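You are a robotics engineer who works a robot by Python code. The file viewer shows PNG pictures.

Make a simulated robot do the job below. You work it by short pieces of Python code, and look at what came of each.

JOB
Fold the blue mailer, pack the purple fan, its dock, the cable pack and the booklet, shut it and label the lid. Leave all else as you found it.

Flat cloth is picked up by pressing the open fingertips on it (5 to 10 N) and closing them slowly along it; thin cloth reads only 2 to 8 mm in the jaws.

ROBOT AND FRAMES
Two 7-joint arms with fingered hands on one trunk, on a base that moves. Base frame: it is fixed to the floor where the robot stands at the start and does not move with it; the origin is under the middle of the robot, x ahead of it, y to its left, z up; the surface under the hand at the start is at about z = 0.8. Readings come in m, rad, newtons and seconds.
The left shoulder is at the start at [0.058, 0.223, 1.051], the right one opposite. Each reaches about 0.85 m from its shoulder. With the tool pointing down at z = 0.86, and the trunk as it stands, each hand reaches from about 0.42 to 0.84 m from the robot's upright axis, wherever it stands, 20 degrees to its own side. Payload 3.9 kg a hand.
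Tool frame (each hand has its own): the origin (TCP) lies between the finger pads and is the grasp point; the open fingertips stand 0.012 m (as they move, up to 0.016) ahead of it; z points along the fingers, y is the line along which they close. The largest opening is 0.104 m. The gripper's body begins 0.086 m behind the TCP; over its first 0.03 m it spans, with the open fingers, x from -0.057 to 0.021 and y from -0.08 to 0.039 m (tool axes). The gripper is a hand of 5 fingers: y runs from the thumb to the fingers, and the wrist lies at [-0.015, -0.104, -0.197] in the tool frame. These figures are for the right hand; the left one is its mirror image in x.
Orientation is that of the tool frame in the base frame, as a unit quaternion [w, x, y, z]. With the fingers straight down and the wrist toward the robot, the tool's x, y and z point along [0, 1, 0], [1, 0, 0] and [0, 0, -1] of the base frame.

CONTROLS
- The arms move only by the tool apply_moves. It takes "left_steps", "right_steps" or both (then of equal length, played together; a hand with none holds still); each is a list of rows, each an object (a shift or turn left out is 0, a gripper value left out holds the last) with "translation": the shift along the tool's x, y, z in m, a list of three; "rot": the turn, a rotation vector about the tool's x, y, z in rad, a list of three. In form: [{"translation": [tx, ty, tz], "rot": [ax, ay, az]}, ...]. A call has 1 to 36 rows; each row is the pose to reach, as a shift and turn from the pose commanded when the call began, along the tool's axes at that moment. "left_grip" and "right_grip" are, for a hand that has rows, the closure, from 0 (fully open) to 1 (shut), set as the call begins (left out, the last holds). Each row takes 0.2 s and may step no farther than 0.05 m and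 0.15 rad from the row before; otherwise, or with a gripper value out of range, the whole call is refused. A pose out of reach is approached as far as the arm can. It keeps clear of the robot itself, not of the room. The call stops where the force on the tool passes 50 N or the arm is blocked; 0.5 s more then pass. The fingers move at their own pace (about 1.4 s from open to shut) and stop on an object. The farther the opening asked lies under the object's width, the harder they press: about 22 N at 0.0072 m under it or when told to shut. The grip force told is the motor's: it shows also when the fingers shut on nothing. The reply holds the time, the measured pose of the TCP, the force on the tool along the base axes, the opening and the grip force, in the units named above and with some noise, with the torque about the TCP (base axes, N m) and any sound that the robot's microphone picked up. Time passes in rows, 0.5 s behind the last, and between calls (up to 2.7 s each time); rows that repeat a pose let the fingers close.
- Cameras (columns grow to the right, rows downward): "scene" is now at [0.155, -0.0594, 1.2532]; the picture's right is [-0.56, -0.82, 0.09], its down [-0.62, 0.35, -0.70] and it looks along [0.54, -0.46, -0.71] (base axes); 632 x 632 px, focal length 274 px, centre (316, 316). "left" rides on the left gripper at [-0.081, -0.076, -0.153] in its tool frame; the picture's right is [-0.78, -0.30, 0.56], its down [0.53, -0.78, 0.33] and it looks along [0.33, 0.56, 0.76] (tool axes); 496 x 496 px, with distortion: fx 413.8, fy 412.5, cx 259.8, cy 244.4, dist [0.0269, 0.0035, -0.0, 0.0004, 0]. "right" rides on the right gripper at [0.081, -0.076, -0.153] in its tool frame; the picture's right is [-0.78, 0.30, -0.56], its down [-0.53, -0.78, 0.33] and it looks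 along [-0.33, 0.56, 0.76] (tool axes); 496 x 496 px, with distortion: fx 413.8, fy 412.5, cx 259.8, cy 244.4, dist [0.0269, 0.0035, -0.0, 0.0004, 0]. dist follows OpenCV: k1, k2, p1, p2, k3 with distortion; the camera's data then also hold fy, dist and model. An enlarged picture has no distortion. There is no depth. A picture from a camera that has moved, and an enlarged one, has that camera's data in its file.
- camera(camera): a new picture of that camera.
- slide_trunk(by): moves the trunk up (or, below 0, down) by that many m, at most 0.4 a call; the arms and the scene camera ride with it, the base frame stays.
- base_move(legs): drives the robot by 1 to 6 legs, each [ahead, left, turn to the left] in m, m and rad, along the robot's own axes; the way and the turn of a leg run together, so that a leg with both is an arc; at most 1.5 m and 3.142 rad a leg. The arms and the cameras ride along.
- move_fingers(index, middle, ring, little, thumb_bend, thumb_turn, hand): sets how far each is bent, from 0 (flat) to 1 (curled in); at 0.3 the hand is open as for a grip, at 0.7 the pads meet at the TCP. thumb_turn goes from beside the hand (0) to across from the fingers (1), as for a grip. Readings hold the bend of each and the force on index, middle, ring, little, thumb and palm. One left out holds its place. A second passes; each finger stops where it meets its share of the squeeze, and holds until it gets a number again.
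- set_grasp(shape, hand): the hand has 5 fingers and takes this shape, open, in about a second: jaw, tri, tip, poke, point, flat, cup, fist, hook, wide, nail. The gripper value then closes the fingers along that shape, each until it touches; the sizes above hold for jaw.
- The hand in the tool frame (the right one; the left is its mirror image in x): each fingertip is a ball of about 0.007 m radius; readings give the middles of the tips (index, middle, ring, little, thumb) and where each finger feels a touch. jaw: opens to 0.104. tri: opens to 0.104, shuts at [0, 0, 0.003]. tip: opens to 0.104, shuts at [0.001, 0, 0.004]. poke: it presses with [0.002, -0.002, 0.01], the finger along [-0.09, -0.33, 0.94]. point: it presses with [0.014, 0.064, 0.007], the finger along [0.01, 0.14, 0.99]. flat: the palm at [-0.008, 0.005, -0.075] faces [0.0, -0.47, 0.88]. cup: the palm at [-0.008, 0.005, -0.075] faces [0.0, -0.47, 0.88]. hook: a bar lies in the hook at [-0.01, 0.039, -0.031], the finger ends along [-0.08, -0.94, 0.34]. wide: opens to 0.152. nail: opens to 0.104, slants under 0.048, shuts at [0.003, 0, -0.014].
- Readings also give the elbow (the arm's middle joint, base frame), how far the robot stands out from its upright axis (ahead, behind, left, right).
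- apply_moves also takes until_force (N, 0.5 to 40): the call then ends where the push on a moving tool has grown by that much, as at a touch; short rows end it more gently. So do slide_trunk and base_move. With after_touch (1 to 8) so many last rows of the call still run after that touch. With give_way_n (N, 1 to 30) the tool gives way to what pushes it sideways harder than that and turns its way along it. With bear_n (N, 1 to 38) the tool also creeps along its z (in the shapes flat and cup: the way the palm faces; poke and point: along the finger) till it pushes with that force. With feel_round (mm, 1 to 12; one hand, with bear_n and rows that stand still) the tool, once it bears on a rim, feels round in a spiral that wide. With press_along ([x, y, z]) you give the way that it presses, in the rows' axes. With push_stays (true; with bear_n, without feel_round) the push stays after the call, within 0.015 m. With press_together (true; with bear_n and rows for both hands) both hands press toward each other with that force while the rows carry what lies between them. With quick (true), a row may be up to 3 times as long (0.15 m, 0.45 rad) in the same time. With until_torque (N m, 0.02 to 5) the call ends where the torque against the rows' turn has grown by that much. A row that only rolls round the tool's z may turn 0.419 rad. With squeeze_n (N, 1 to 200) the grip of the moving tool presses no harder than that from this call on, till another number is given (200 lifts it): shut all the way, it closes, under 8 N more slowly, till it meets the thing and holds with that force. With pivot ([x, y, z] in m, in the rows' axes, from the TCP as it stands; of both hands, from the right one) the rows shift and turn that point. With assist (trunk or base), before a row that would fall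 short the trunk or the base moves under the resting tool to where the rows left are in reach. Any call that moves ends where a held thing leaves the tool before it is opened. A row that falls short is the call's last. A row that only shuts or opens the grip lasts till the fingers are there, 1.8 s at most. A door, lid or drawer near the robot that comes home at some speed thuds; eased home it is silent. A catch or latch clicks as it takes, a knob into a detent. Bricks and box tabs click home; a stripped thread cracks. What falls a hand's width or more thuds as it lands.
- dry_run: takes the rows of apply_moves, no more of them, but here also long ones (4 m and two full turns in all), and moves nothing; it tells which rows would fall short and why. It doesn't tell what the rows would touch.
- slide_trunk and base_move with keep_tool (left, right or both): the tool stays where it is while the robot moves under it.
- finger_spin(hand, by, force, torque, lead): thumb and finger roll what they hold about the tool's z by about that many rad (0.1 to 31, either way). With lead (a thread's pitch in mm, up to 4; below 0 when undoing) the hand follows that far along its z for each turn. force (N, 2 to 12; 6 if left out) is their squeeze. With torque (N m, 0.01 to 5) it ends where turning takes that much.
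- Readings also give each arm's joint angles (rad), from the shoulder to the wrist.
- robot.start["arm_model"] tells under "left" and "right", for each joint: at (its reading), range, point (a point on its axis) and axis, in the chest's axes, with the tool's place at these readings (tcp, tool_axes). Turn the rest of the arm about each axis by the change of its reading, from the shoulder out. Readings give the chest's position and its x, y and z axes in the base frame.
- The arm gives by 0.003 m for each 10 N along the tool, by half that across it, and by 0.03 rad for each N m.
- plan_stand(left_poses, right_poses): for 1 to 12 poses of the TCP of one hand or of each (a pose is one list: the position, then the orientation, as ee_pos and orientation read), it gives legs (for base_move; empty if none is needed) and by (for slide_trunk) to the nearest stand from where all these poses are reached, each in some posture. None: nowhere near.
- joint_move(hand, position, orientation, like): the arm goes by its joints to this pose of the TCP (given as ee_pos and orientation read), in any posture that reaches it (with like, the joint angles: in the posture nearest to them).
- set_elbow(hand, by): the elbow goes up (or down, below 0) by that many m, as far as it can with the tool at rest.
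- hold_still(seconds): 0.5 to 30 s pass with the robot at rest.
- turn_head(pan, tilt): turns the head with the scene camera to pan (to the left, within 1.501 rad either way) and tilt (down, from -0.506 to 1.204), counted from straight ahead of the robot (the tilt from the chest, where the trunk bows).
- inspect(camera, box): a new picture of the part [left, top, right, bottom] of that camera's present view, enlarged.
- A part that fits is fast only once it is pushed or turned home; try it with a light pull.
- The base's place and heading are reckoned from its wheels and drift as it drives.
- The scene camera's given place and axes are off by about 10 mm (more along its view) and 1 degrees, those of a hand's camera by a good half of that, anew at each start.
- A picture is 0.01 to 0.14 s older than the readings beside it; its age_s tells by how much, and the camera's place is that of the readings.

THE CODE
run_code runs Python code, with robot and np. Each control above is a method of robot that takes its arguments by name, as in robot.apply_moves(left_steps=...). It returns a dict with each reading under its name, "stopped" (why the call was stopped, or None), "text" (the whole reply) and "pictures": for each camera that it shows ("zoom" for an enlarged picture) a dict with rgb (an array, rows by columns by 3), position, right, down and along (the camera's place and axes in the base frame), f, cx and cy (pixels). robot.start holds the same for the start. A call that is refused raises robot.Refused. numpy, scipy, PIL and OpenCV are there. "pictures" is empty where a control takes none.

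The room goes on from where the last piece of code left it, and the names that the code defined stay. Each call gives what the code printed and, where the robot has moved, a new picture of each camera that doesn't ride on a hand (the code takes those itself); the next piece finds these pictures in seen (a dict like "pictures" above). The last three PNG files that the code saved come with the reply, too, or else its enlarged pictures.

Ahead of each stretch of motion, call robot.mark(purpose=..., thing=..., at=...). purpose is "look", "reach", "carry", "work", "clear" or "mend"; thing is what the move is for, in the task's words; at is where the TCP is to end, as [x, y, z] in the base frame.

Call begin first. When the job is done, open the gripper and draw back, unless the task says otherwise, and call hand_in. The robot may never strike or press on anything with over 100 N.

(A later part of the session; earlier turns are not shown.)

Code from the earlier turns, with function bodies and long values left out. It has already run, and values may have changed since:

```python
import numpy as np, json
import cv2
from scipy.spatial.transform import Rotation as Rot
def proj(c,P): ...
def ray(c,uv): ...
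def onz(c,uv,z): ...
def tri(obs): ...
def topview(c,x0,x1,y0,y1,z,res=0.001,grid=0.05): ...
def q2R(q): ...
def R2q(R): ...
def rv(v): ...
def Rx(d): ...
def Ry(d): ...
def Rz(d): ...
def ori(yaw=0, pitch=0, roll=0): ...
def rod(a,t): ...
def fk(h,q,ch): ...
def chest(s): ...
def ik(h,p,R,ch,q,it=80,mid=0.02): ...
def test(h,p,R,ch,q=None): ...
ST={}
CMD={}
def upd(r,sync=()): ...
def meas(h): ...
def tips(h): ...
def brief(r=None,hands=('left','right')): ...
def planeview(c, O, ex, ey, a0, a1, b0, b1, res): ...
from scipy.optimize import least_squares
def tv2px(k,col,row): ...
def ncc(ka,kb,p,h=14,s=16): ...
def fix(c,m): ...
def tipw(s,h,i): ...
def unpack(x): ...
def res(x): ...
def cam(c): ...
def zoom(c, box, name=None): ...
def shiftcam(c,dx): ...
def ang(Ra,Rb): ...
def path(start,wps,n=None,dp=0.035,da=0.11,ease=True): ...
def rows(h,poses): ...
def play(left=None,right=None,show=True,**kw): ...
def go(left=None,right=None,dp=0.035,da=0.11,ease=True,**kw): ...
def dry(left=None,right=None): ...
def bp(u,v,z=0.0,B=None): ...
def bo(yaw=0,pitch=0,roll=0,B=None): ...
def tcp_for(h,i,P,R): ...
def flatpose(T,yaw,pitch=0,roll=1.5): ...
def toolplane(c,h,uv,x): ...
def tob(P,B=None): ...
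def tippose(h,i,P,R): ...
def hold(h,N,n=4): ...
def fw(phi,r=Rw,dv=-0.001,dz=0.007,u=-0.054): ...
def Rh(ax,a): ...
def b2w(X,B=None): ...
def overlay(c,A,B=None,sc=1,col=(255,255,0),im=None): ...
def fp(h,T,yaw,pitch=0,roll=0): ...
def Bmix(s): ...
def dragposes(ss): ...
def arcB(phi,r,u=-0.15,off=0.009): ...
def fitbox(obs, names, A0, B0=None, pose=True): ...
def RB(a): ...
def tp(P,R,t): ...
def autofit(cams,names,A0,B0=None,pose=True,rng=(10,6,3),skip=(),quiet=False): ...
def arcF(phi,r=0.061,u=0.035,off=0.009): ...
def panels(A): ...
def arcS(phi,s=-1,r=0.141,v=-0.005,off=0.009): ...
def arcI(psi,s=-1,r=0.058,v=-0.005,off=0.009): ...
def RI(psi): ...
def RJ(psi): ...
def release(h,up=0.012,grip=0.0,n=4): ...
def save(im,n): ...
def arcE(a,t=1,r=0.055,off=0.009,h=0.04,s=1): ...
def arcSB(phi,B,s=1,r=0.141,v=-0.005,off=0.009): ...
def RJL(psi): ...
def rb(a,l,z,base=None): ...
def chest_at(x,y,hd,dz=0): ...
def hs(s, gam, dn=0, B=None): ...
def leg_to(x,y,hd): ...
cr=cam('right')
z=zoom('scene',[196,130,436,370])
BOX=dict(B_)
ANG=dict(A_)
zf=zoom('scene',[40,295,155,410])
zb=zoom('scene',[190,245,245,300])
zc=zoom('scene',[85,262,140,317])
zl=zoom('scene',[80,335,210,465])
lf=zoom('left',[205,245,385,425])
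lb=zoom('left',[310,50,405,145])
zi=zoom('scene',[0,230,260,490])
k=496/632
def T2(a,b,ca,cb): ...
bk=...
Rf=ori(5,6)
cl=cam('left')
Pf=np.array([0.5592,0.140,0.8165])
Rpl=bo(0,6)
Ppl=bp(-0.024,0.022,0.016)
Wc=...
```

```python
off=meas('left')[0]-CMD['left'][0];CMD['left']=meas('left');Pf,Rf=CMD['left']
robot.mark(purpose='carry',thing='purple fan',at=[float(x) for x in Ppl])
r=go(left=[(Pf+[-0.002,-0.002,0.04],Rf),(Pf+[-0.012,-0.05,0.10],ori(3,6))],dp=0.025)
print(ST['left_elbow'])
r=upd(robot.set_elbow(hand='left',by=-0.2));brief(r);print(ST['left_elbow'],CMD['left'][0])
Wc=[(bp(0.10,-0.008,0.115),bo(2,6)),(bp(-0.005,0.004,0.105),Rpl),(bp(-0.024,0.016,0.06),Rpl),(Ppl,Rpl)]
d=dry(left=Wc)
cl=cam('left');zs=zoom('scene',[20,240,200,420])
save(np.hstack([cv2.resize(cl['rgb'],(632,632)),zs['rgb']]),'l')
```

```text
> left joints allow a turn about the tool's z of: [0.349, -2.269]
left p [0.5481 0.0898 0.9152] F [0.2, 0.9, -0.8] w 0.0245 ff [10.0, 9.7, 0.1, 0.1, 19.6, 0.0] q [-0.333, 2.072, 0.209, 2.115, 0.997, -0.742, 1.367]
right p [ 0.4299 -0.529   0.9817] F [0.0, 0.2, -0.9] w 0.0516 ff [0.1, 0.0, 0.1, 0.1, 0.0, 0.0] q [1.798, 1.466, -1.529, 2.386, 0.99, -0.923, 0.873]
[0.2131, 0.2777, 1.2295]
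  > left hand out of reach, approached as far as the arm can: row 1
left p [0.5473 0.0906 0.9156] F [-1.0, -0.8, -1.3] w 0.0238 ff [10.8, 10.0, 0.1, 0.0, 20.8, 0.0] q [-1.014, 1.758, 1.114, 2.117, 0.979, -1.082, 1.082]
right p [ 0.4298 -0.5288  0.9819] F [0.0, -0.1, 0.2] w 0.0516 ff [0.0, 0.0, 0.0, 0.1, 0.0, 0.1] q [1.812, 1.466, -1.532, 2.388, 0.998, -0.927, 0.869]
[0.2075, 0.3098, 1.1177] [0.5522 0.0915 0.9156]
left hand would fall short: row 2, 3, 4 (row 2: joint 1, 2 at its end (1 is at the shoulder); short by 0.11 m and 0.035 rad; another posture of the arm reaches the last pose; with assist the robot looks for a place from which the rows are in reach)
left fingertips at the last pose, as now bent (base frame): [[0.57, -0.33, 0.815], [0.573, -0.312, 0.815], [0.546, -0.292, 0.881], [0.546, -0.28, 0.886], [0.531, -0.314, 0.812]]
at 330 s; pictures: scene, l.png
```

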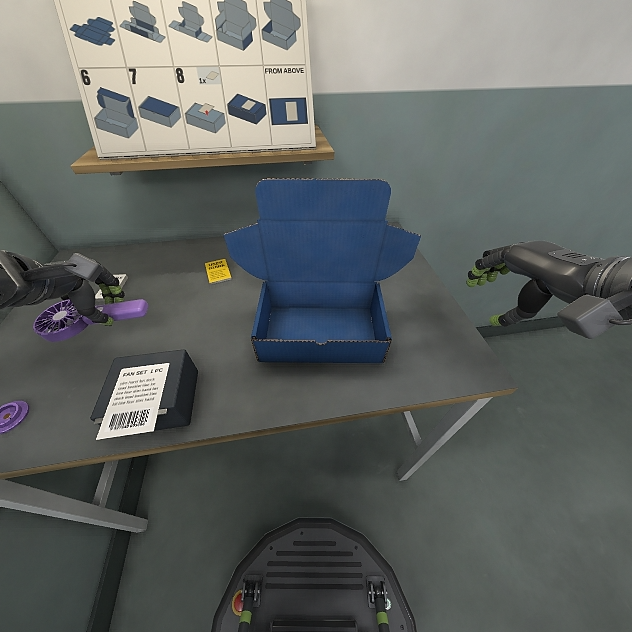

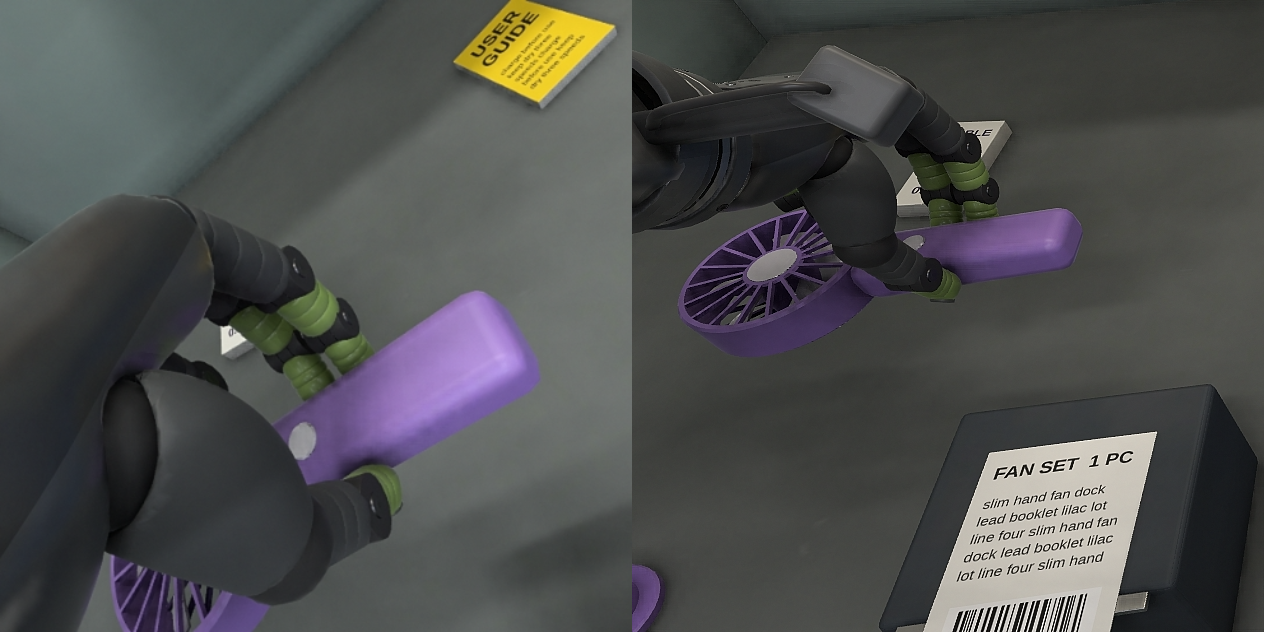

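```python
def chn(): return (np.array(ST['chest position']),np.array(ST['chest axes']).T)
ch=chn();q0=np.array(ST['left_joint angles'])
print(fk('left',q0,ch)[0],meas('left')[0])
for P in ([0.55,0.09,0.93],[0.55,0.05,0.95],[0.54,0.0,0.96]):
  for seed in ([1.0,1.4,-1.0,2.1,0.9,-1.1,1.1],[0.6,1.3,-0.6,2.1,0.9,-1.2,1.1],[1.4,1.4,-1.4,2.1,0.9,-1.0,1.2]):
    q1,e1,e2,ps=ik('left',np.array(P),ori(0,6),ch,seed,mid=0.0)
    T=np.array([fk('left',q0+(q1-q0)*t,ch)[0] for t in np.linspace(0,1,11)])
    an=max(ang(fk('left',q0+(q1-q0)*t,ch)[1],ori(1,6)) for t in np.linspace(0,1,11))
    print(P,np.round(q1,2),'elbow',np.round(ps[3],2),'range',T.min(0).round(3),T.max(0).round(3),round(an,2))
```

```text
[0.5467 0.0918 0.9147] [0.5473 0.0906 0.9156]
[0.55, 0.09, 0.93] [ 1.17  1.36 -0.91  2.1   0.99 -1.25  0.87] elbow [0.21 0.31 1.06] range [0.528 0.09  0.915] [0.55  0.169 0.93 ] 0.18
[0.55, 0.09, 0.93] [ 0.86  1.27 -0.53  2.1   0.95 -1.35  0.8 ] elbow [0.22 0.3  1.02] range [0.525 0.09  0.915] [0.55  0.179 0.93 ] 0.2
[0.55, 0.09, 0.93] [ 1.54  1.39 -1.33  2.1   1.02 -1.18  0.92] elbow [0.21 0.31 1.08] range [0.528 0.09  0.913] [0.55  0.166 0.93 ] 0.18
[0.55, 0.05, 0.95] [ 1.23  1.23 -0.89  2.12  0.97 -1.41  0.93] elbow [0.25 0.29 1.05] range [0.522 0.05  0.915] [0.55  0.173 0.95 ] 0.24
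[0.55, 0.05, 0.95] [ 0.98  1.12 -0.56  2.12  0.9  -1.54  0.84] elbow [0.25 0.28 1.01] range [0.518 0.05  0.915] [0.55  0.187 0.95 ] 0.27
[0.55, 0.05, 0.95] [ 1.58  1.29 -1.3   2.12  1.01 -1.31  1.  ] elbow [0.24 0.3  1.08] range [0.524 0.05  0.915] [0.55  0.164 0.95 ] 0.24
[0.54, 0.0, 0.96] [ 1.29  1.08 -0.9   2.17  0.92 -1.58  1.03] elbow [0.28 0.27 1.04] range [ 0.514 -0.     0.908] [0.547 0.173 0.96 ] 0.31
[0.54, 0.0, 0.96] [ 1.07  0.97 -0.62  2.17  0.83 -1.71  0.92] elbow [0.29 0.25 0.99] range [0.507 0.    0.904] [0.547 0.19  0.96 ] 0.34
[0.54, 0.0, 0.96] [ 1.61  1.16 -1.29  2.17  0.99 -1.44  1.13] elbow [0.28 0.28 1.09] range [0.518 0.    0.909] [0.547 0.162 0.96 ] 0.31
at 330 s; pictures: none, as the robot has not moved
```

```python
P=[0.55,0.05,0.945];Rq=ori(0,6)
r=upd(robot.joint_move(hand='left',position=P,orientation=[float(x) for x in R2q(Rq)],like=[1.5,1.28,-1.2,2.12,1.0,-1.33,1.0]));brief(r)
CMD['left']=(np.array(P),Rq);print(ST['left_elbow'],meas('left')[0]-P)
Wc=[(bp(0.12,-0.008,0.12),bo(2,6)),(bp(-0.005,0.004,0.105),Rpl),(bp(-0.024,0.016,0.06),Rpl),(Ppl,Rpl)]
d=dry(left=Wc)
cl=cam('left');zs=zoom('scene',[20,200,200,380])
save(np.hstack([cv2.resize(cl['rgb'],(632,632)),zs['rgb']]),'l')
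z=zoom('scene',[196,150,436,390]);cr=cam('right')
B_,A_=autofit([z,cr],['back','lid','front'],dict(ANG),BOX,rng=(8,4))
```

```text
Traceback (most recent call last):
  File "code129", line 3, in <module>
    r=upd(robot.joint_move(hand='left',position=P,orientation=[float(x) for x in R2q(Rq)],like=[1.5,1.28,-1.2,2.12,1.0,-1.33,1.0]));brief(r)
          ~~~~~~~~~~~~~~~~^^^^^^^^^^^^^^^^^^^^^^^^^^^^^^^^^^^^^^^^^^^^^^^^^^^^^^^^^^^^^^^^^^^^^^^^^^^^^^^^^^^^^^^^^^^^^^^^^^^^^^^^
Refused: it found no way there; nothing moved
at 330 s; pictures: scene
```

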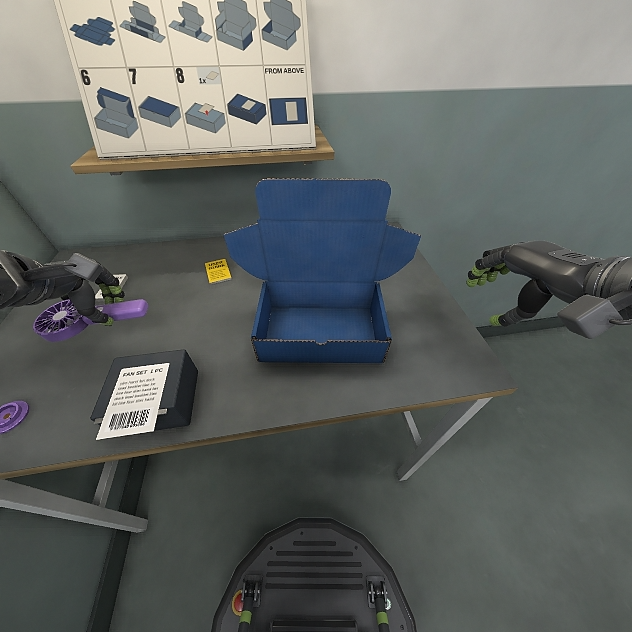

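```python
print(R2q(Rq),ST['left_orientation'],ST['left_joint angles'])
CMD['left']=meas('left')
for P in ([0.55,0.05,0.945],[0.55,-0.05,0.95],[0.55,-0.15,0.95],[0.65,0.1,0.93],[0.70,0.15,0.93]):
    d=robot.dry_run(left_steps=rows('left',[(np.array(P),Rq)]));print(P,d['text'].split('\n')[0])
```

```text
[0.03700710955926802, 0.7061377159181262, 0.7061377159181262, 0.03700710955926802] [0.036, 0.688, 0.724, 0.038] [-1.014, 1.758, 1.114, 2.117, 0.979, -1.082, 1.082]
[0.55, 0.05, 0.945] every row is in reach
[0.55, -0.05, 0.95] every row is in reach
[0.55, -0.15, 0.95] every row is in reach
[0.65, 0.1, 0.93] every row is in reach
[0.7, 0.15, 0.93] every row is in reach
at 330 s; pictures: scene
```

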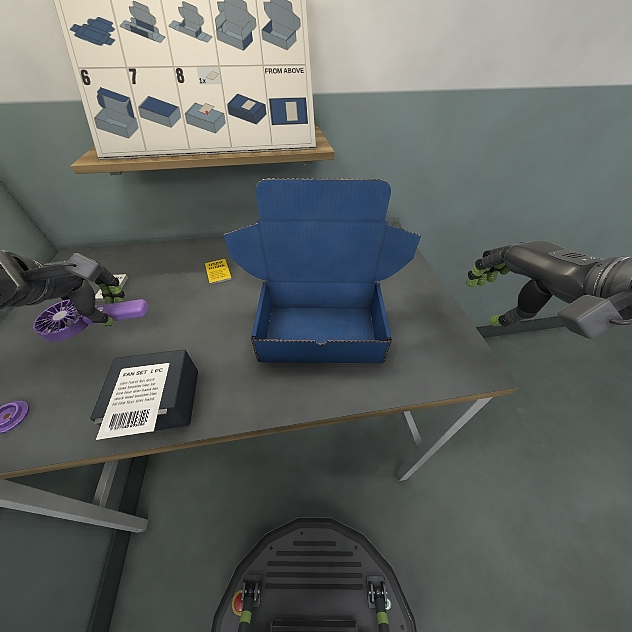

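```python
ch=chn();q0=np.array(ST['left_joint angles'])
done=False
for P,seed in (([0.55,0.10,0.93],[1.2,1.36,-0.95,2.1,0.99,-1.25,0.87]),([0.55,0.13,0.93],[1.0,1.45,-0.8,2.1,0.99,-1.15,0.87]),([0.55,0.13,0.93],[0.5,1.35,-0.25,2.1,0.95,-1.25,0.8])):
    Rq=ori(3,6)
    q1,e1,e2,ps=ik('left',np.array(P),Rq,ch,seed,mid=0.0)
    T=np.array([fk('left',q0+(q1-q0)*t,ch)[0] for t in np.linspace(0,1,11)])
    print(P,np.round(q1,2),T.min(0).round(3),T.max(0).round(3))
    try:
        r=upd(robot.joint_move(hand='left',position=P,orientation=[float(x) for x in R2q(Rq)],like=[float(x) for x in q1]));brief(r);CMD['left']=(np.array(P),Rq);done=True;break
    except robot.Refused as e: print('refused',e)
print(done,ST['left_elbow'])
```

```text
[0.55, 0.1, 0.93] [ 1.2   1.38 -0.95  2.09  0.98 -1.26  0.92] [0.528 0.092 0.915] [0.55  0.172 0.93 ]
left p [0.5501 0.0999 0.9305] F [1.0, -0.8, -0.6] w 0.0244 ff [9.7, 10.9, 0.0, 0.1, 20.7, 0.0] q [-0.489, 1.843, 0.543, 2.089, 1.063, -0.956, 1.112]
right p [ 0.4298 -0.5289  0.9817] F [0.3, -0.3, 0.6] w 0.0516 ff [0.1, 0.0, 0.0, 0.0, 0.0, 0.0] q [1.789, 1.464, -1.524, 2.386, 0.986, -0.922, 0.873]
True [0.2018, 0.3046, 1.1655]
at 335 s; pictures: scene
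```

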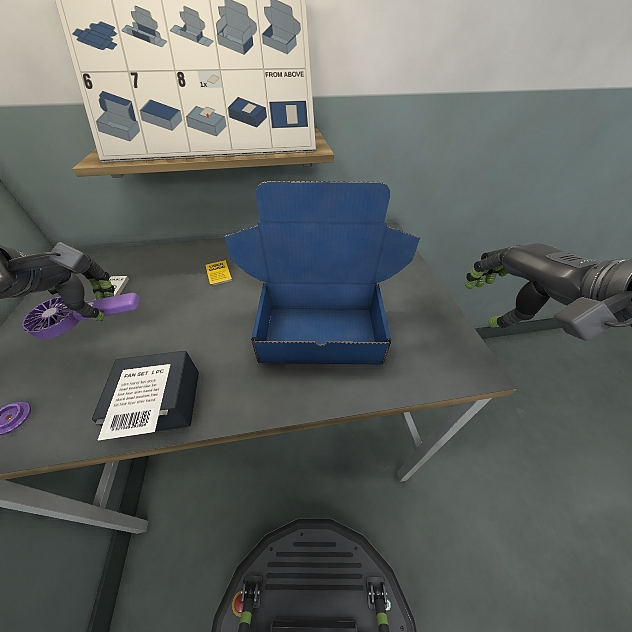

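```python
print(r['text'][:200], ST['left_joint angles'])
CMD['left']=(np.array(P),Rq)
Wc=[(bp(0.12,-0.008,0.12),bo(2,6)),(bp(-0.005,0.004,0.105),Rpl),(bp(-0.024,0.016,0.06),Rpl),(Ppl,Rpl)]
import time
t0=time.time()
def dr(W,h='left'):
    return robot.dry_run(**{h+'_steps':rows(h,W)})['text'].split('\n')[0]
print(dr(Wc),time.time()-t0)
res=[]
for x in (0.5,0.56,0.65,0.72):
    for y in (0.16,0.22,0.28):
        for yw in (0,-35):
            s=dr([(np.array([x,y,0.93]),ori(yw,6))]+Wc)
            print(x,y,yw,s[:110])
print(time.time()-t0)
```

```text
t: 335.0
left_ee_pos: [0.5501, 0.0999, 0.9305]
left_orientation: [0.036, 0.687, 0.725, 0.035]
left_force: [1.0, -0.8, -0.6]
left_ft_torque: [-0.06, -0.05, 0.01]
left_gripper_width: 0.0244
left_grasp_f [-0.489, 1.843, 0.543, 2.089, 1.063, -0.956, 1.112]
left hand would fall short: row 2, 3, 4 (row 2: joint 1, 2 at its end (1 is at the shoulder); short by 0.108 m and 0.017 rad; another posture of the arm reaches the last pose; with assist the robot looks for a place from which the rows are in reach) 0.28500986099243164
0.5 0.16 0 left hand would fall short: row 3, 4, 5 (row 3: joint 1, 2 at its end (1 is at the shoulder); short by 0.107 m
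0.5 0.16 -35 every row is in reach
0.5 0.22 0 left hand would fall short: row 3, 4, 5 (row 3: joint 1, 2 at its end (1 is at the shoulder); short by 0.107 m
0.5 0.22 -35 every row is in reach
0.5 0.28 0 left hand would fall short: row 3, 4, 5 (row 3: joint 1, 2 at its end (1 is at the shoulder); short by 0.106 m
0.5 0.28 -35 every row is in reach
0.56 0.16 0 left hand would fall short: row 3, 4, 5 (row 3: joint 1, 2 at its end (1 is at the shoulder); short by 0.107 m
0.56 0.16 -35 left hand would fall short: row 3, 4, 5 (row 3: joint 1, 2 at its end (1 is at the shoulder); short by 0.107 m
0.56 0.22 0 every row is in reach
0.56 0.22 -35 left hand would fall short: row 3, 4, 5 (row 3: joint 1, 2 at its end (1 is at the shoulder); short by 0.105 m
0.56 0.28 0 every row is in reach
0.56 0.28 -35 every row is in reach
0.65 0.16 0 left hand would fall short: row 3, 4, 5 (row 3: joint 1, 2 at its end (1 is at the shoulder); short by 0.107 m
0.65 0.16 -35 left hand would fall short: row 3, 4, 5 (row 3: joint 1, 2 at its end (1 is at the shoulder); short by 0.107 m
0.65 0.22 0 left hand would fall short: row 3, 4, 5 (row 3: joint 1, 2 at its end (1 is at the shoulder); short by 0.105 m
0.65 0.22 -35 left hand would fall short: row 3, 4, 5 (row 3: joint 1, 2 at its end (1 is at the shoulder); short by 0.106 m
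0.65 0.28 0 left hand would fall short: row 3, 4, 5 (row 3: joint 1, 2 at its end (1 is at the shoulder); short by 0.108 m
0.65 0.28 -35 left hand would fall short: row 3, 4, 5 (row 3: joint 1, 2 at its end (1 is at the shoulder); short by 0.108 m
0.72 0.16 0 left hand would fall short: row 3, 4, 5 (row 3: joint 1, 2 at its end (1 is at the shoulder); short by 0.107 m
0.72 0.16 -35 left hand would fall short: row 3, 4, 5 (row 3: joint 1, 2 at its end (1 is at the shoulder); short by 0.105 m
0.72 0.22 0 left hand would fall short: row 3, 4, 5 (row 3: joint 1, 2 at its end (1 is at the shoulder); short by 0.106 m
0.72 0.22 -35 left hand would fall short: row 3, 4, 5 (row 3: joint 1, 2 at its end (1 is at the shoulder); short by 0.106 m
0.72 0.28 0 left hand would fall short: row 3, 4, 5 (row 3: joint 1, 2 at its end (1 is at the shoulder); short by 0.108 m
0.72 0.28 -35 left hand would fall short: row 1, 3, 4, 5 (row 1: joint 1, 5 at its end (1 is at the shoulder); short by 0.02
8.530101299285889
at 335 s; pictures: scene
```

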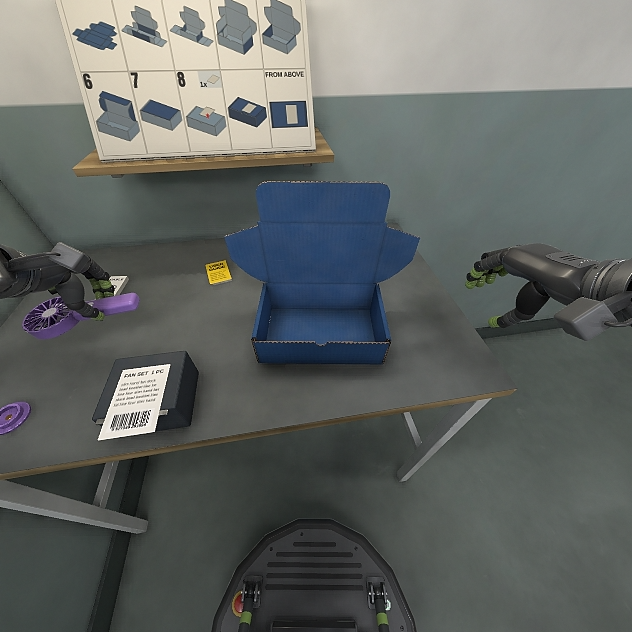

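```python
Wc2=[(np.array([0.545,-0.03,0.93]),ori(-6,6))]+Wc
for x,y,yw in [(0.53,0.10,-25),(0.53,0.13,-25),(0.52,0.13,-35),(0.5,0.13,-25),(0.5,0.16,-20),(0.5,0.16,-35),(0.52,0.18,-20),(0.53,0.19,-10),(0.54,0.2,0),(0.54,0.2,-20),(0.55,0.22,0),(0.53,0.22,-15),(0.52,0.2,-30)]:
    W=[(np.array([x,y,0.93]),ori(yw,6))]+Wc2
    P_=path(CMD['left'],W,None,dp=0.035)
    print(x,y,yw,len(P_),dr(P_[:36])[:90])
```

```text
0.53 0.1 -25 21 left hand would fall short: row 15, 16, 17, 18, 19, 20, 21 (row 15: joint 1, 2 at its end 
0.53 0.13 -25 22 left hand would fall short: row 16, 17, 18, 19, 20, 21, 22 (row 16: joint 1, 2 at its end 
0.52 0.13 -35 24 every row is in reach
0.5 0.13 -25 22 left hand would fall short: row 16, 17, 18, 19, 20, 21, 22 (row 16: joint 1, 2 at its end 
0.5 0.16 -20 22 left hand would fall short: row 16, 17, 18, 19, 20, 21, 22 (row 16: joint 1, 2 at its end 
0.5 0.16 -35 25 every row is in reach
0.52 0.18 -20 23 every row is in reach
0.53 0.19 -10 22 every row is in reach
0.54 0.2 0 23 every row is in reach
0.54 0.2 -20 24 left hand would fall short: row 17, 18, 19, 20, 21, 22, 23, 24 (row 17: joint 1, 2 at its 
0.55 0.22 0 24 every row is in reach
0.53 0.22 -15 24 every row is in reach
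0.52 0.2 -30 25 every row is in reach
at 335 s; pictures: scene
```

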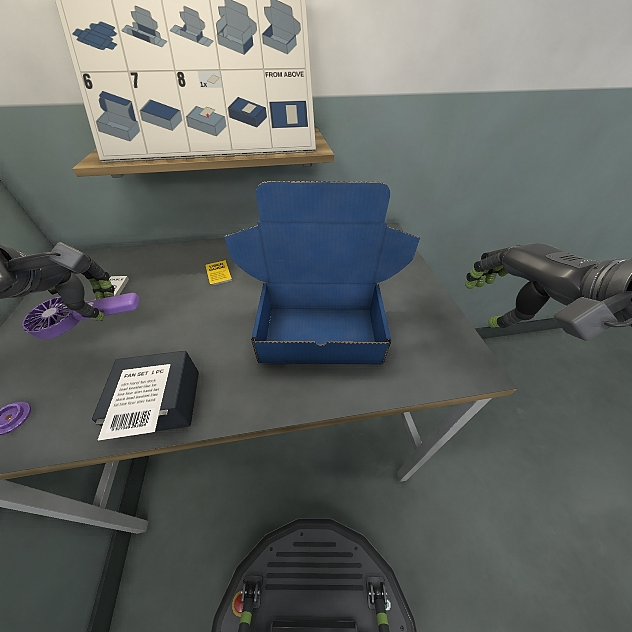

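```python
W=[(np.array([0.53,0.195,0.93]),ori(-10,6))]+Wc2[:2]
P_=path(CMD['left'],W,None,dp=0.035);print(dr(P_+Wc[1:]))
robot.mark(purpose='mend',thing='purple fan (swing out to free the shoulder)',at=[float(x) for x in W[-1][0]])
r=play(left=P_);print(ST['left_elbow'])
print(dr(Wc[1:]))
cl=cam('left');z=zoom('scene',[150,170,410,430]);cr=cam('right')
B_,A_=autofit([z,cr,cl],['back','lid','front'],dict(ANG),BOX,rng=(8,4))
save(np.hstack([overlay(cl,A_,B_,632/496),overlay(z,A_,B_)]),'l')
```

```text
every row is in reach
  > left joints allow a turn about the tool's z of: [0.873, -0.175]
left p [ 0.546  -0.1739  0.9225] F [1.0, -0.7, -1.1] w 0.0242 ff [9.7, 9.9, 0.0, 0.0, 19.4, 0.0] q [-1.007, 2.559, 1.075, 2.033, 1.007, -1.15, 1.669]
right p [ 0.4295 -0.5298  0.9809] F [-0.1, -0.5, -0.1] w 0.0516 ff [0.0, 0.1, 0.0, 0.1, 0.1, 0.1] q [1.785, 1.464, -1.527, 2.386, 0.981, -0.92, 0.876]
[0.3664, 0.135, 1.2102]
left hand would fall short: row 1, 2, 3 (row 1: joint 1, 2 at its end (1 is at the shoulder); short by 0.107 m and 0.017 rad; another posture of the arm reaches the last pose; with assist the robot looks for a place from which the rows are in reach)
{'c': array([ 0.5378, -0.2937]), 'th': -7.97} {'back': 84.2, 'lid': 10.9, 'front': 84.8, 'sideR': 92.4, 'sideL': 90.0, 'earBR': 90.0, 'earFR': 90.0, 'inR': 180.0, 'earBL': 90.0, 'earFL': 90.0, 'inL': 180.0} 328 med 0.73
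at 339 s; pictures: scene, l.png
```

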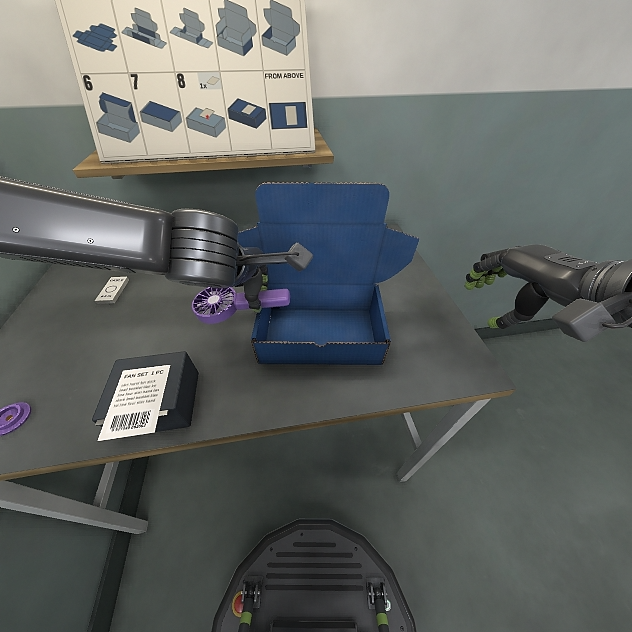

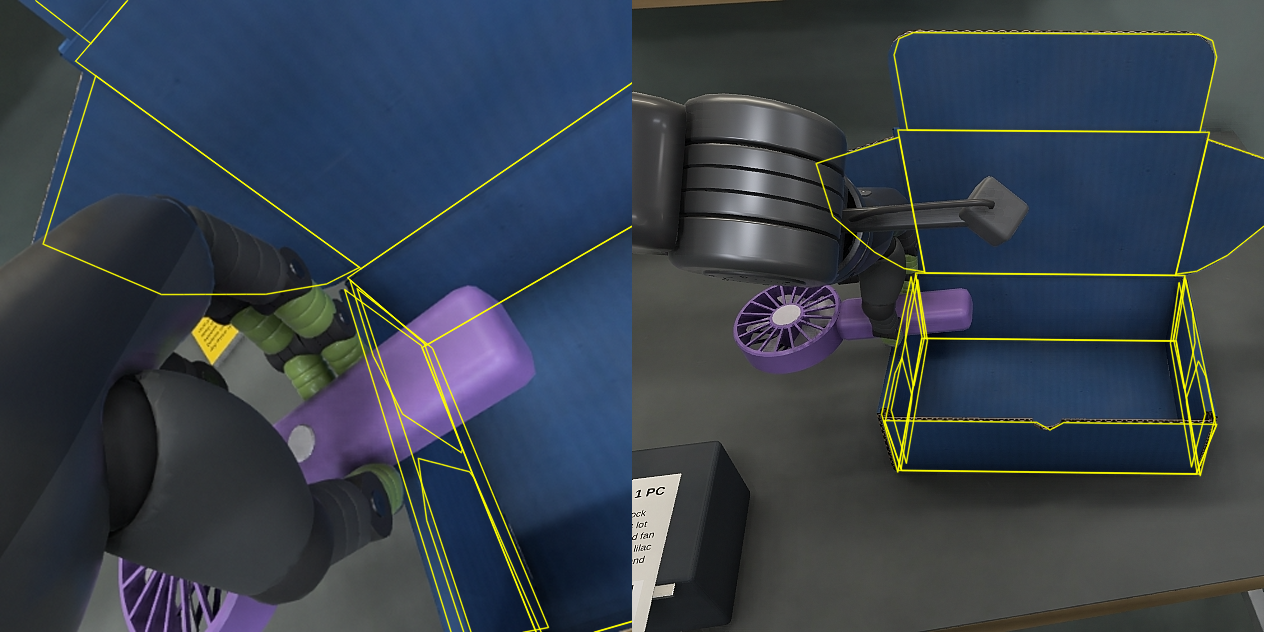

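```python
BOX=dict(c=np.array([0.538,-0.2925]),th=-7.9);eu=bp(1,0)-bp(0,0);ev=bp(0,1)-bp(0,0)
Rpl=bo(0,6);Ppl=bp(-0.024,0.022,0.016)
x0,y0,h0=ST['robot x, y, heading']
for dh in (-14,-18,-22):
    c_=chest_at(x0,y0,np.degrees(h0)+dh);print(dh)
    for p_,R_ in [(bp(-0.024,0.01,0.10),Rpl),(Ppl,Rpl),(bp(-0.05,-0.03,0.012),bo(-50,0))]:
        test('left',p_,R_,c_,ST['left_joint angles'])
    # same poses as seen from the present stand, for the robot's own dry run
    o=np.array([x0,y0,0]);Rb=Rz(-dh)
    print(dr([(Rb@(p_-o)+o,Rb@R_) for p_,R_ in [(bp(-0.024,0.01,0.10),Rpl),(Ppl,Rpl)]]))
```

```text
-14
left [ 0.54 -0.32  0.9 ] err 0.041 0.097 [-1.14  2.57  1.17  1.95  0.98 -1.37  1.83] elbow [0.45 0.03 1.18] wrist [ 0.45 -0.26  1.09]
left [ 0.56 -0.32  0.82] err 0.087 0.180 [-1.15  2.57  1.    1.89  0.83 -1.24  1.98] elbow [0.46 0.03 1.17] wrist [ 0.47 -0.24  1.04]
left [ 0.5  -0.34  0.81] err 0.022 0.047 [-1.15  2.57  0.93  1.91  0.98 -0.6   1.13] elbow [0.46 0.03 1.17] wrist [ 0.47 -0.23  1.02]
left hand would fall short: row 1, 2 (row 1: joint 1, 2 at its end (1 is at the shoulder); short by 0.016 m and 0.122 rad; another posture of the arm reaches the last pose; with assist the robot looks for a place from which the rows are in reach)
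-18
left [ 0.54 -0.32  0.9 ] err 0.015 0.041 [-1.05  2.57  1.06  2.01  1.01 -1.33  1.9 ] elbow [0.46 0.01 1.2 ] wrist [ 0.43 -0.28  1.09]
left [ 0.56 -0.32  0.82] err 0.050 0.105 [-1.15  2.57  0.95  1.93  0.83 -1.25  2.02] elbow [0.47 0.   1.17] wrist [ 0.46 -0.26  1.03]
left [ 0.5  -0.34  0.81] err 0.001 0.001 [-1.08  2.57  0.8   1.97  0.9  -0.56  1.27] elbow [0.47 0.01 1.19] wrist [ 0.46 -0.24  1.01]
left hand would fall short: row 2 (row 2: joint 1, 2 at its end (1 is at the shoulder); short by 0.075 m and 0.0 rad; another posture of the arm reaches the last pose; with assist the robot looks for a place from which the rows are in reach)
-22
left [ 0.54 -0.32  0.9 ] err 0.000 0.000 [-0.94  2.57  0.93  2.07  1.03 -1.29  1.98] elbow [ 0.47 -0.02  1.22] wrist [ 0.42 -0.29  1.09]
left [ 0.56 -0.32  0.82] err 0.011 0.026 [-1.15  2.57  0.89  1.99  0.82 -1.25  2.07] elbow [ 0.49 -0.03  1.17] wrist [ 0.44 -0.28  1.01]
left [ 0.5  -0.34  0.81] err 0.000 0.000 [-1.03  2.5   0.73  2.03  0.83 -0.57  1.36] elbow [0.48 0.   1.19] wrist [ 0.46 -0.24  1.01]
left hand would fall short: row 2 (row 2: joint 1, 2 at its end (1 is at the shoulder); short by 0.012 m and 0.0 rad; another posture of the arm reaches the last pose; with assist the robot looks for a place from which the rows are in reach)
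at 339 s; pictures: scene
```

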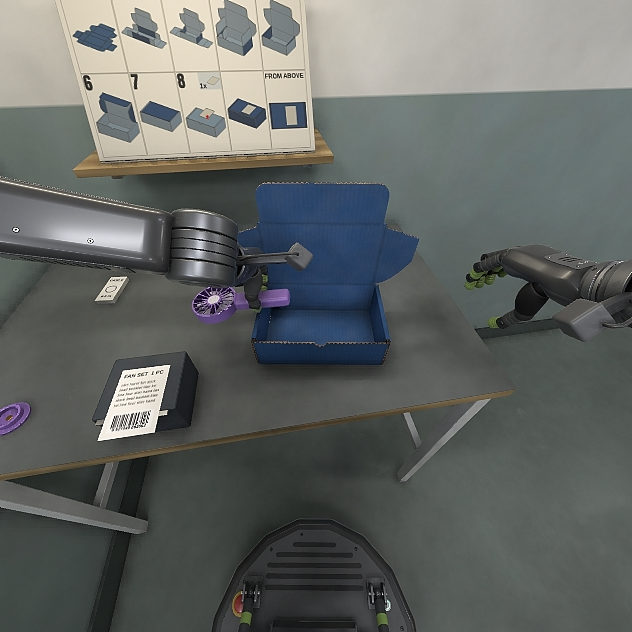

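```python
ch=chn()
def ikq1(h,p,R,ch,q,q1):
    def f(x):
        pp,RR,ps,ax=fk(h,np.r_[q1,x],ch);return np.r_[p-pp,0.25*Rot.from_matrix(R@RR.T).as_rotvec()]
    so=least_squares(f,np.array(q[1:]));qq=np.r_[q1,so.x];return qq,np.linalg.norm(so.fun),fk(h,qq,ch)[2][3]
for x,y,yw in [(0.52,0.16,-10),(0.52,0.19,-10),(0.52,0.21,-10),(0.50,0.19,-20),(0.5,0.16,-30)]:
    print(x,y,yw)
    for q1 in (0.0,0.5,0.9,1.3,1.7):
        qq,e,el=ikq1('left',np.array([x,y,0.93]),ori(yw,6),ch,[0,1.7,-q1,2.1,1.0,-0.9,1.0],q1);print('   ',np.round(qq,2),round(e,4),np.round(el,3))
```

```text
0.52 0.16 -10
    [ 0.    2.28 -0.37  2.04  1.56 -0.17  0.65] 0.0 [0.164 0.253 1.297]
    [ 0.5   1.76 -0.45  2.04  1.37 -0.75  0.5 ] 0.0 [0.129 0.327 1.151]
    [ 0.9   1.68 -0.77  2.04  1.33 -0.86  0.47] 0.0 [0.129 0.331 1.119]
    [ 1.3   1.65 -1.14  2.04  1.31 -0.91  0.46] 0.0 [0.129 0.332 1.105]
    [ 1.7   1.64 -1.52  2.04  1.3  -0.94  0.44] 0.0 [0.13  0.332 1.095]
0.52 0.19 -10
    [ 0.    2.31 -0.46  1.97  2.31 -0.11 -0.12] 0.0 [0.164 0.247 1.304]
    [ 0.5   1.84 -0.52  1.97  1.5  -0.65  0.37] 0.0 [0.119 0.323 1.172]
    [ 0.9   1.73 -0.81  1.97  1.43 -0.79  0.35] 0.0 [0.116 0.331 1.13 ]
    [ 1.3   1.69 -1.16  1.97  1.4  -0.86  0.33] 0.0 [0.116 0.333 1.11 ]
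    [ 1.7   1.68 -1.52  1.97  1.38 -0.91  0.32] 0.0 [0.117 0.333 1.095]
0.52 0.21 -10
    [ 0.    2.31 -0.5   1.93  2.84 -0.13 -0.67] 0.0 [0.163 0.247 1.305]
    [ 0.5   1.87 -0.56  1.93  1.61 -0.6   0.26] 0.0 [0.114 0.321 1.182]
    [ 0.9   1.76 -0.83  1.93  1.51 -0.76  0.25] 0.0 [0.11  0.331 1.136]
    [ 1.3   1.71 -1.17  1.93  1.46 -0.84  0.24] 0.0 [0.11  0.333 1.112]
    [ 1.7   1.7  -1.52  1.93  1.43 -0.9   0.23] 0.0 [0.11  0.333 1.095]
0.5 0.19 -20
    [ 0.    2.37 -0.56  1.96  3.57 -0.24 -1.5 ] 0.0 [0.163 0.235 1.317]
    [ 0.5   1.94 -0.61  1.96  1.88 -0.52 -0.08] 0.0 [0.106 0.316 1.199]
    [ 0.9   1.8  -0.86  1.96  1.71 -0.71 -0.01] 0.0 [0.098 0.33  1.146]
    [ 1.3   1.75 -1.18  1.96  1.63 -0.81  0.01] 0.0 [0.098 0.333 1.117]
    [ 1.7   1.74 -1.52  1.96  1.59 -0.89  0.01] 0.0 [0.099 0.334 1.095]
0.5 0.16 -30
    [ 0.    2.31 -0.48  1.95  3.31 -0.31 -1.38] 0.0 [0.164 0.247 1.305]
    [ 0.5   1.86 -0.54  1.95  1.96 -0.62 -0.27] 0.0 [0.116 0.322 1.177]
    [ 0.9   1.74 -0.82  1.95  1.81 -0.76 -0.2 ] 0.0 [0.113 0.331 1.133]
    [ 1.3   1.7  -1.16  1.95  1.75 -0.84 -0.17] 0.0 [0.113 0.333 1.111]
    [ 1.7   1.69 -1.52  1.96  1.71 -0.89 -0.16] 0.0 [0.114 0.333 1.095]
at 339 s; pictures: none, as the robot has not moved
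```

```python
robot.mark(purpose='mend',thing='purple fan (arm posture: shoulder joint at its end)',at=[0.52,0.18,0.93])
r=go(left=[(np.array([0.54,0.0,0.93]),ori(-8,6)),(np.array([0.52,0.18,0.93]),ori(-10,6))],dp=0.042)
ez=ST['left_elbow'][2];print(ST['left_elbow'])
r=upd(robot.set_elbow(hand='left',by=float(1.095-ez)));brief(r);print(ST['left_elbow'])
Wc=[(np.array([0.545,-0.03,0.93]),ori(-7,6)),(bp(0.12,-0.008,0.12),bo(1,6)),(bp(-0.005,0.004,0.105),Rpl),(bp(-0.024,0.016,0.06),Rpl),(Ppl,Rpl)]
print(dr(path(CMD['left'],Wc,None,dp=0.035)))
```

```text
> left joints allow a turn about the tool's z of: [3.142, -2.618]
left p [0.5157 0.1805 0.928 ] F [0.0, 0.1, -0.8] w 0.0242 ff [9.7, 9.8, 0.1, 0.0, 19.4, 0.0] q [-0.604, 1.421, 0.874, 2.012, 1.3, -1.038, 0.333]
right p [ 0.4293 -0.5282  0.9813] F [-0.4, 1.1, 0.6] w 0.0516 ff [0.1, 0.0, 0.0, 0.0, 0.0, 0.0] q [1.792, 1.466, -1.522, 2.386, 0.991, -0.925, 0.871]
[0.1217, 0.3315, 1.0599]
left p [0.5169 0.1806 0.9274] F [0.3, 0.1, -1.0] w 0.0242 ff [9.6, 9.9, 0.0, 0.0, 19.4, 0.1] q [-0.937, 1.454, 1.14, 2.004, 1.321, -0.963, 0.347]
right p [ 0.4292 -0.5281  0.9814] F [0.2, 0.6, -0.8] w 0.0516 ff [0.0, 0.0, 0.0, 0.1, 0.0, 0.0] q [1.728, 1.463, -1.485, 2.382, 0.969, -0.916, 0.876]
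[0.1163, 0.332, 1.0843]
every row is in reach
at 343 s; pictures: scene
```

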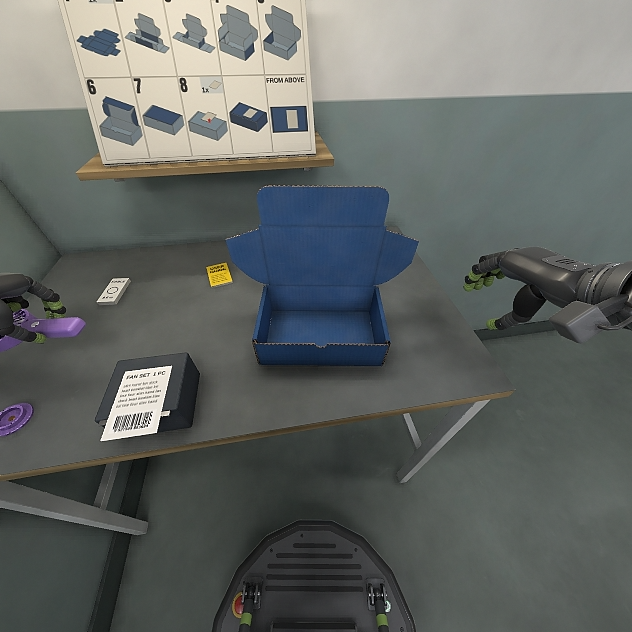

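```python
r=upd(robot.set_elbow(hand='left',by=-0.11));brief(r);print(ST['left_elbow'])
P_=path(CMD['left'],Wc[:3],None,dp=0.04)
s=dr(P_+Wc[3:]);print(s)
if 'every' in s and ST['left_joint angles'][1]<1.4:
    robot.mark(purpose='carry',thing='purple fan',at=[float(x) for x in Ppl])
    r=play(left=P_);print(ST['left_elbow'],CMD['left'][0])
cl=cam('left');z=zoom('scene',[196,170,436,410]);cr=cam('right')
B_,A_=autofit([z,cr,cl],['back','lid','front'],dict(ANG),BOX,rng=(8,4))
save(np.hstack([overlay(cl,A_,B_,632/496),overlay(z,A_,B_)]),'l')
```

```text
left p [0.5169 0.1809 0.9278] F [-0.1, -0.7, -1.4] w 0.0244 ff [9.2, 10.9, 0.0, 0.0, 20.0, 0.0] q [0.063, 1.178, 0.429, 2.005, 1.173, -1.326, 0.216]
right p [ 0.4293 -0.5282  0.9812] F [0.2, -0.6, 0.1] w 0.0516 ff [0.0, 0.1, 0.0, 0.0, 0.1, 0.0] q [1.824, 1.464, -1.564, 2.386, 0.984, -0.918, 0.876]
[0.141, 0.3049, 0.9784]
every row is in reach
STOPPED: stopped in row 12 (left hand): the arm was blocked (forearm on something outside); the commanded pose is now the measured one
  > left joints allow a turn about the tool's z of: [3.84, -1.92]
  > the left forearm leant on something, up to 15 N
  > stops so far: 1
  > stopped in row 12 (left hand): the arm was blocked (forearm on something outside); the commanded pose is now the measured one
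left p [ 0.5489 -0.1804  0.9251] F [0.7, 0.5, -1.2] w 0.0245 ff [9.0, 11.3, 0.0, 0.0, 20.4, 0.0] q [1.08, 0.417, -0.791, 2.021, 0.459, -1.847, 0.918]
right p [ 0.4301 -0.528   0.9828] F [-0.6, -0.6, -0.9] w 0.0516 ff [0.1, 0.0, 0.1, 0.0, 0.0, 0.0] q [1.824, 1.464, -1.564, 2.386, 0.984, -0.918, 0.876]
[0.3619, 0.09, 0.9353] [ 0.5489 -0.1804  0.9251]
{'c': array([ 0.5379, -0.2932]), 'th': -7.93} {'back': 85.0, 'lid': 10.0, 'front': 84.8, 'sideR': 92.4, 'sideL': 90.0, 'earBR': 90.0, 'earFR': 90.0, 'inR': 180.0, 'earBL': 90.0, 'earFL': 90.0, 'inL': 180.0} 339 med 0.6
at 347 s; pictures: scene, l.png
```

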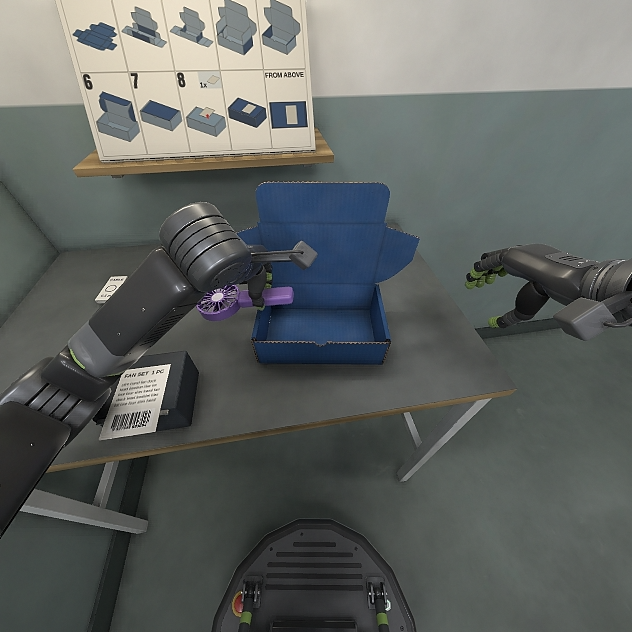

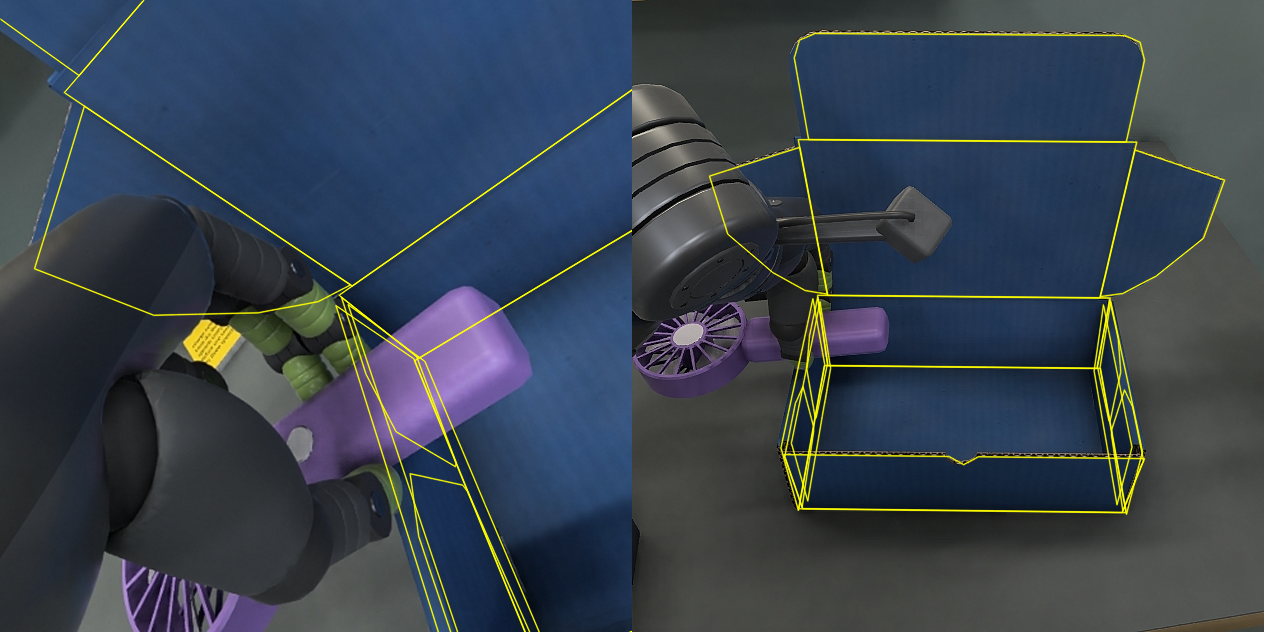

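```python
robot.mark(purpose='mend',thing='left elbow (raise it off the label dispenser)',at=[float(x) for x in CMD['left'][0]])
r=upd(robot.set_elbow(hand='left',by=0.10));brief(r);print(ST['left_elbow'])
zl2=zoom('scene',[80,335,210,465])
save(np.hstack([topview(zl,0.30,0.52,-0.09,0.11,0.877,0.0004),topview(zl2,0.30,0.52,-0.09,0.11,0.877,0.0004),cv2.resize(zl2['rgb'],(550,550))]),'t')
print(dr([(bp(-0.005,0.004,0.105),Rpl),(bp(-0.024,0.016,0.06),Rpl),(Ppl,Rpl)]))
```

```text
> the left forearm leant on something, up to 11 N
  > stops so far: 1
left p [ 0.5479 -0.1827  0.9221] F [-0.1, 0.1, -1.2] w 0.0245 ff [9.0, 11.4, 0.1, 0.0, 20.4, 0.0] q [1.45, 0.618, -1.25, 2.023, 0.742, -1.614, 1.258]
right p [ 0.43   -0.53    0.9815] F [-0.7, -1.8, 0.1] w 0.0516 ff [0.0, 0.1, 0.0, 0.0, 0.0, 0.0] q [1.826, 1.466, -1.564, 2.386, 0.986, -0.918, 0.876]
[0.3803, 0.1426, 1.038]
every row is in reach
at 349 s; pictures: scene, t.png
```

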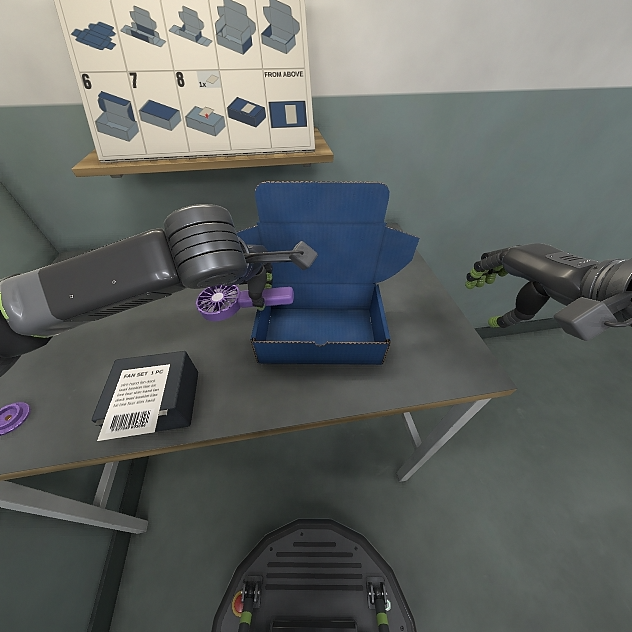

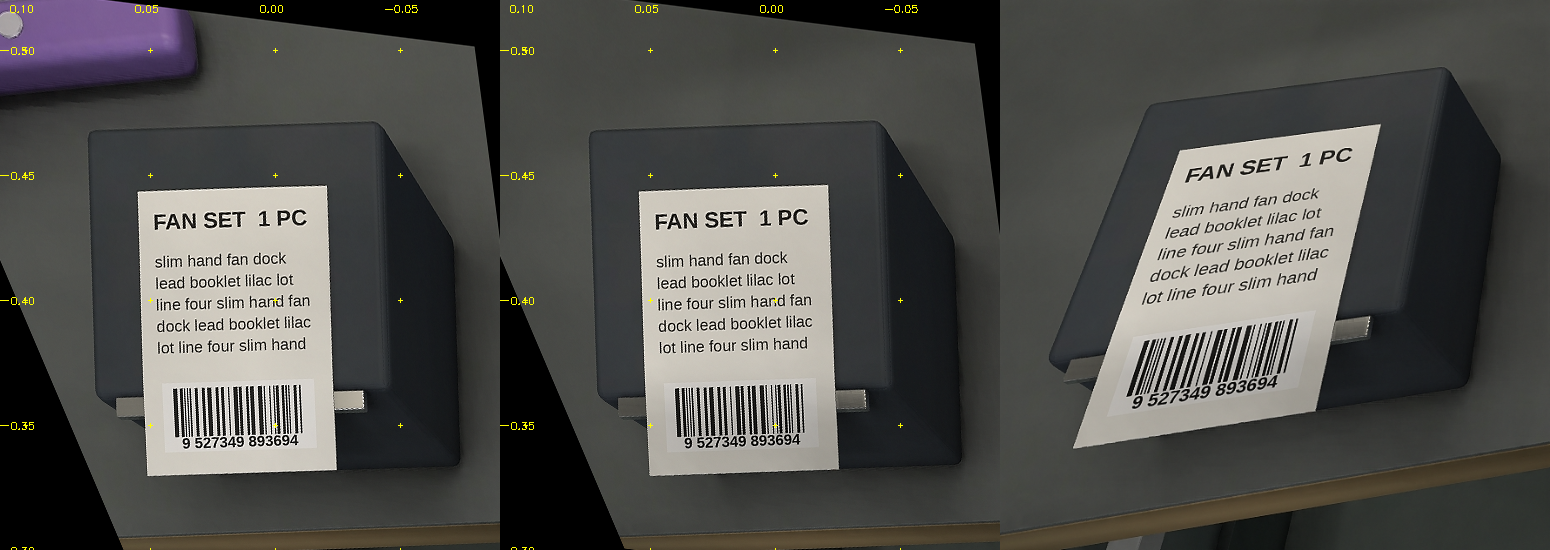

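```python
robot.mark(purpose='carry',thing='purple fan',at=[float(x) for x in Ppl])
r=go(left=[(bp(0.03,0.0,0.112),Rpl),(bp(-0.022,0.012,0.092),Rpl)],dp=0.03);print(ST['left_elbow'])
cl=cam('left');z=zoom('scene',[226,220,406,400])
ch=chn();q=ik('left',Ppl,Rpl,ch,ST['left_joint angles'],mid=0.0);print('elbow predicted',q[3][3])
def fanmodel(P,R):
    # head rim and handle outline as gripped
    Rg=R@ori(5,6).T;o=np.array([0.5642,0.1415,0.8156]);t=np.linspace(0,2*np.pi,24)
    X=np.vstack([np.c_[0.555+0.04*np.cos(t),0.222+0.04*np.sin(t),np.full(24,0.822)],[[0.5445,0.18,0.822],[0.5535,0.077,0.822],[0.580,0.079,0.822],[0.571,0.182,0.822]]])
    return (X-o)@Rg.T+P
def draw(c,X,sc=1,im=None,col=(0,255,0)):
    if im is None: im=cv2.resize(np.ascontiguousarray(c['rgb']),None,fx=sc,fy=sc,interpolation=cv2.INTER_CUBIC)
    uv=(proj(c,np.array(X))+0.5)*sc-0.5
    cv2.polylines(im,[np.int32(uv*8)],True,col,1,cv2.LINE_AA,3);return im
X=fanmodel(*meas('left'))
save(np.hstack([draw(cl,X,632/496,overlay(cl,ANG,BOX,632/496)),draw(z,X,1,overlay(z,ANG,BOX))]),'l')
Xp=tob(fanmodel(Ppl,Rpl));print(Xp.min(0),Xp.max(0))
```

```text
> left joints allow a turn about the tool's z of: [2.793, -2.094]
  > stops so far: 1
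left p [ 0.5458 -0.3157  0.8927] F [-0.1, 0.5, -1.2] w 0.0245 ff [9.4, 11.4, 0.0, 0.0, 20.8, 0.0] q [1.452, 0.222, -1.358, 1.721, 0.627, -1.628, 1.349]
right p [ 0.4299 -0.5299  0.9815] F [-0.6, 0.1, 1.0] w 0.0516 ff [0.1, 0.0, 0.1, 0.0, 0.0, 0.0] q [1.822, 1.463, -1.566, 2.388, 0.979, -0.918, 0.881]
[0.4113, 0.0155, 1.028]
elbow predicted [0.4003 0.0133 0.9905]
[-0.0876 -0.0201  0.0224] [0.097  0.0597 0.0224]
at 351 s; pictures: scene, l.png
```

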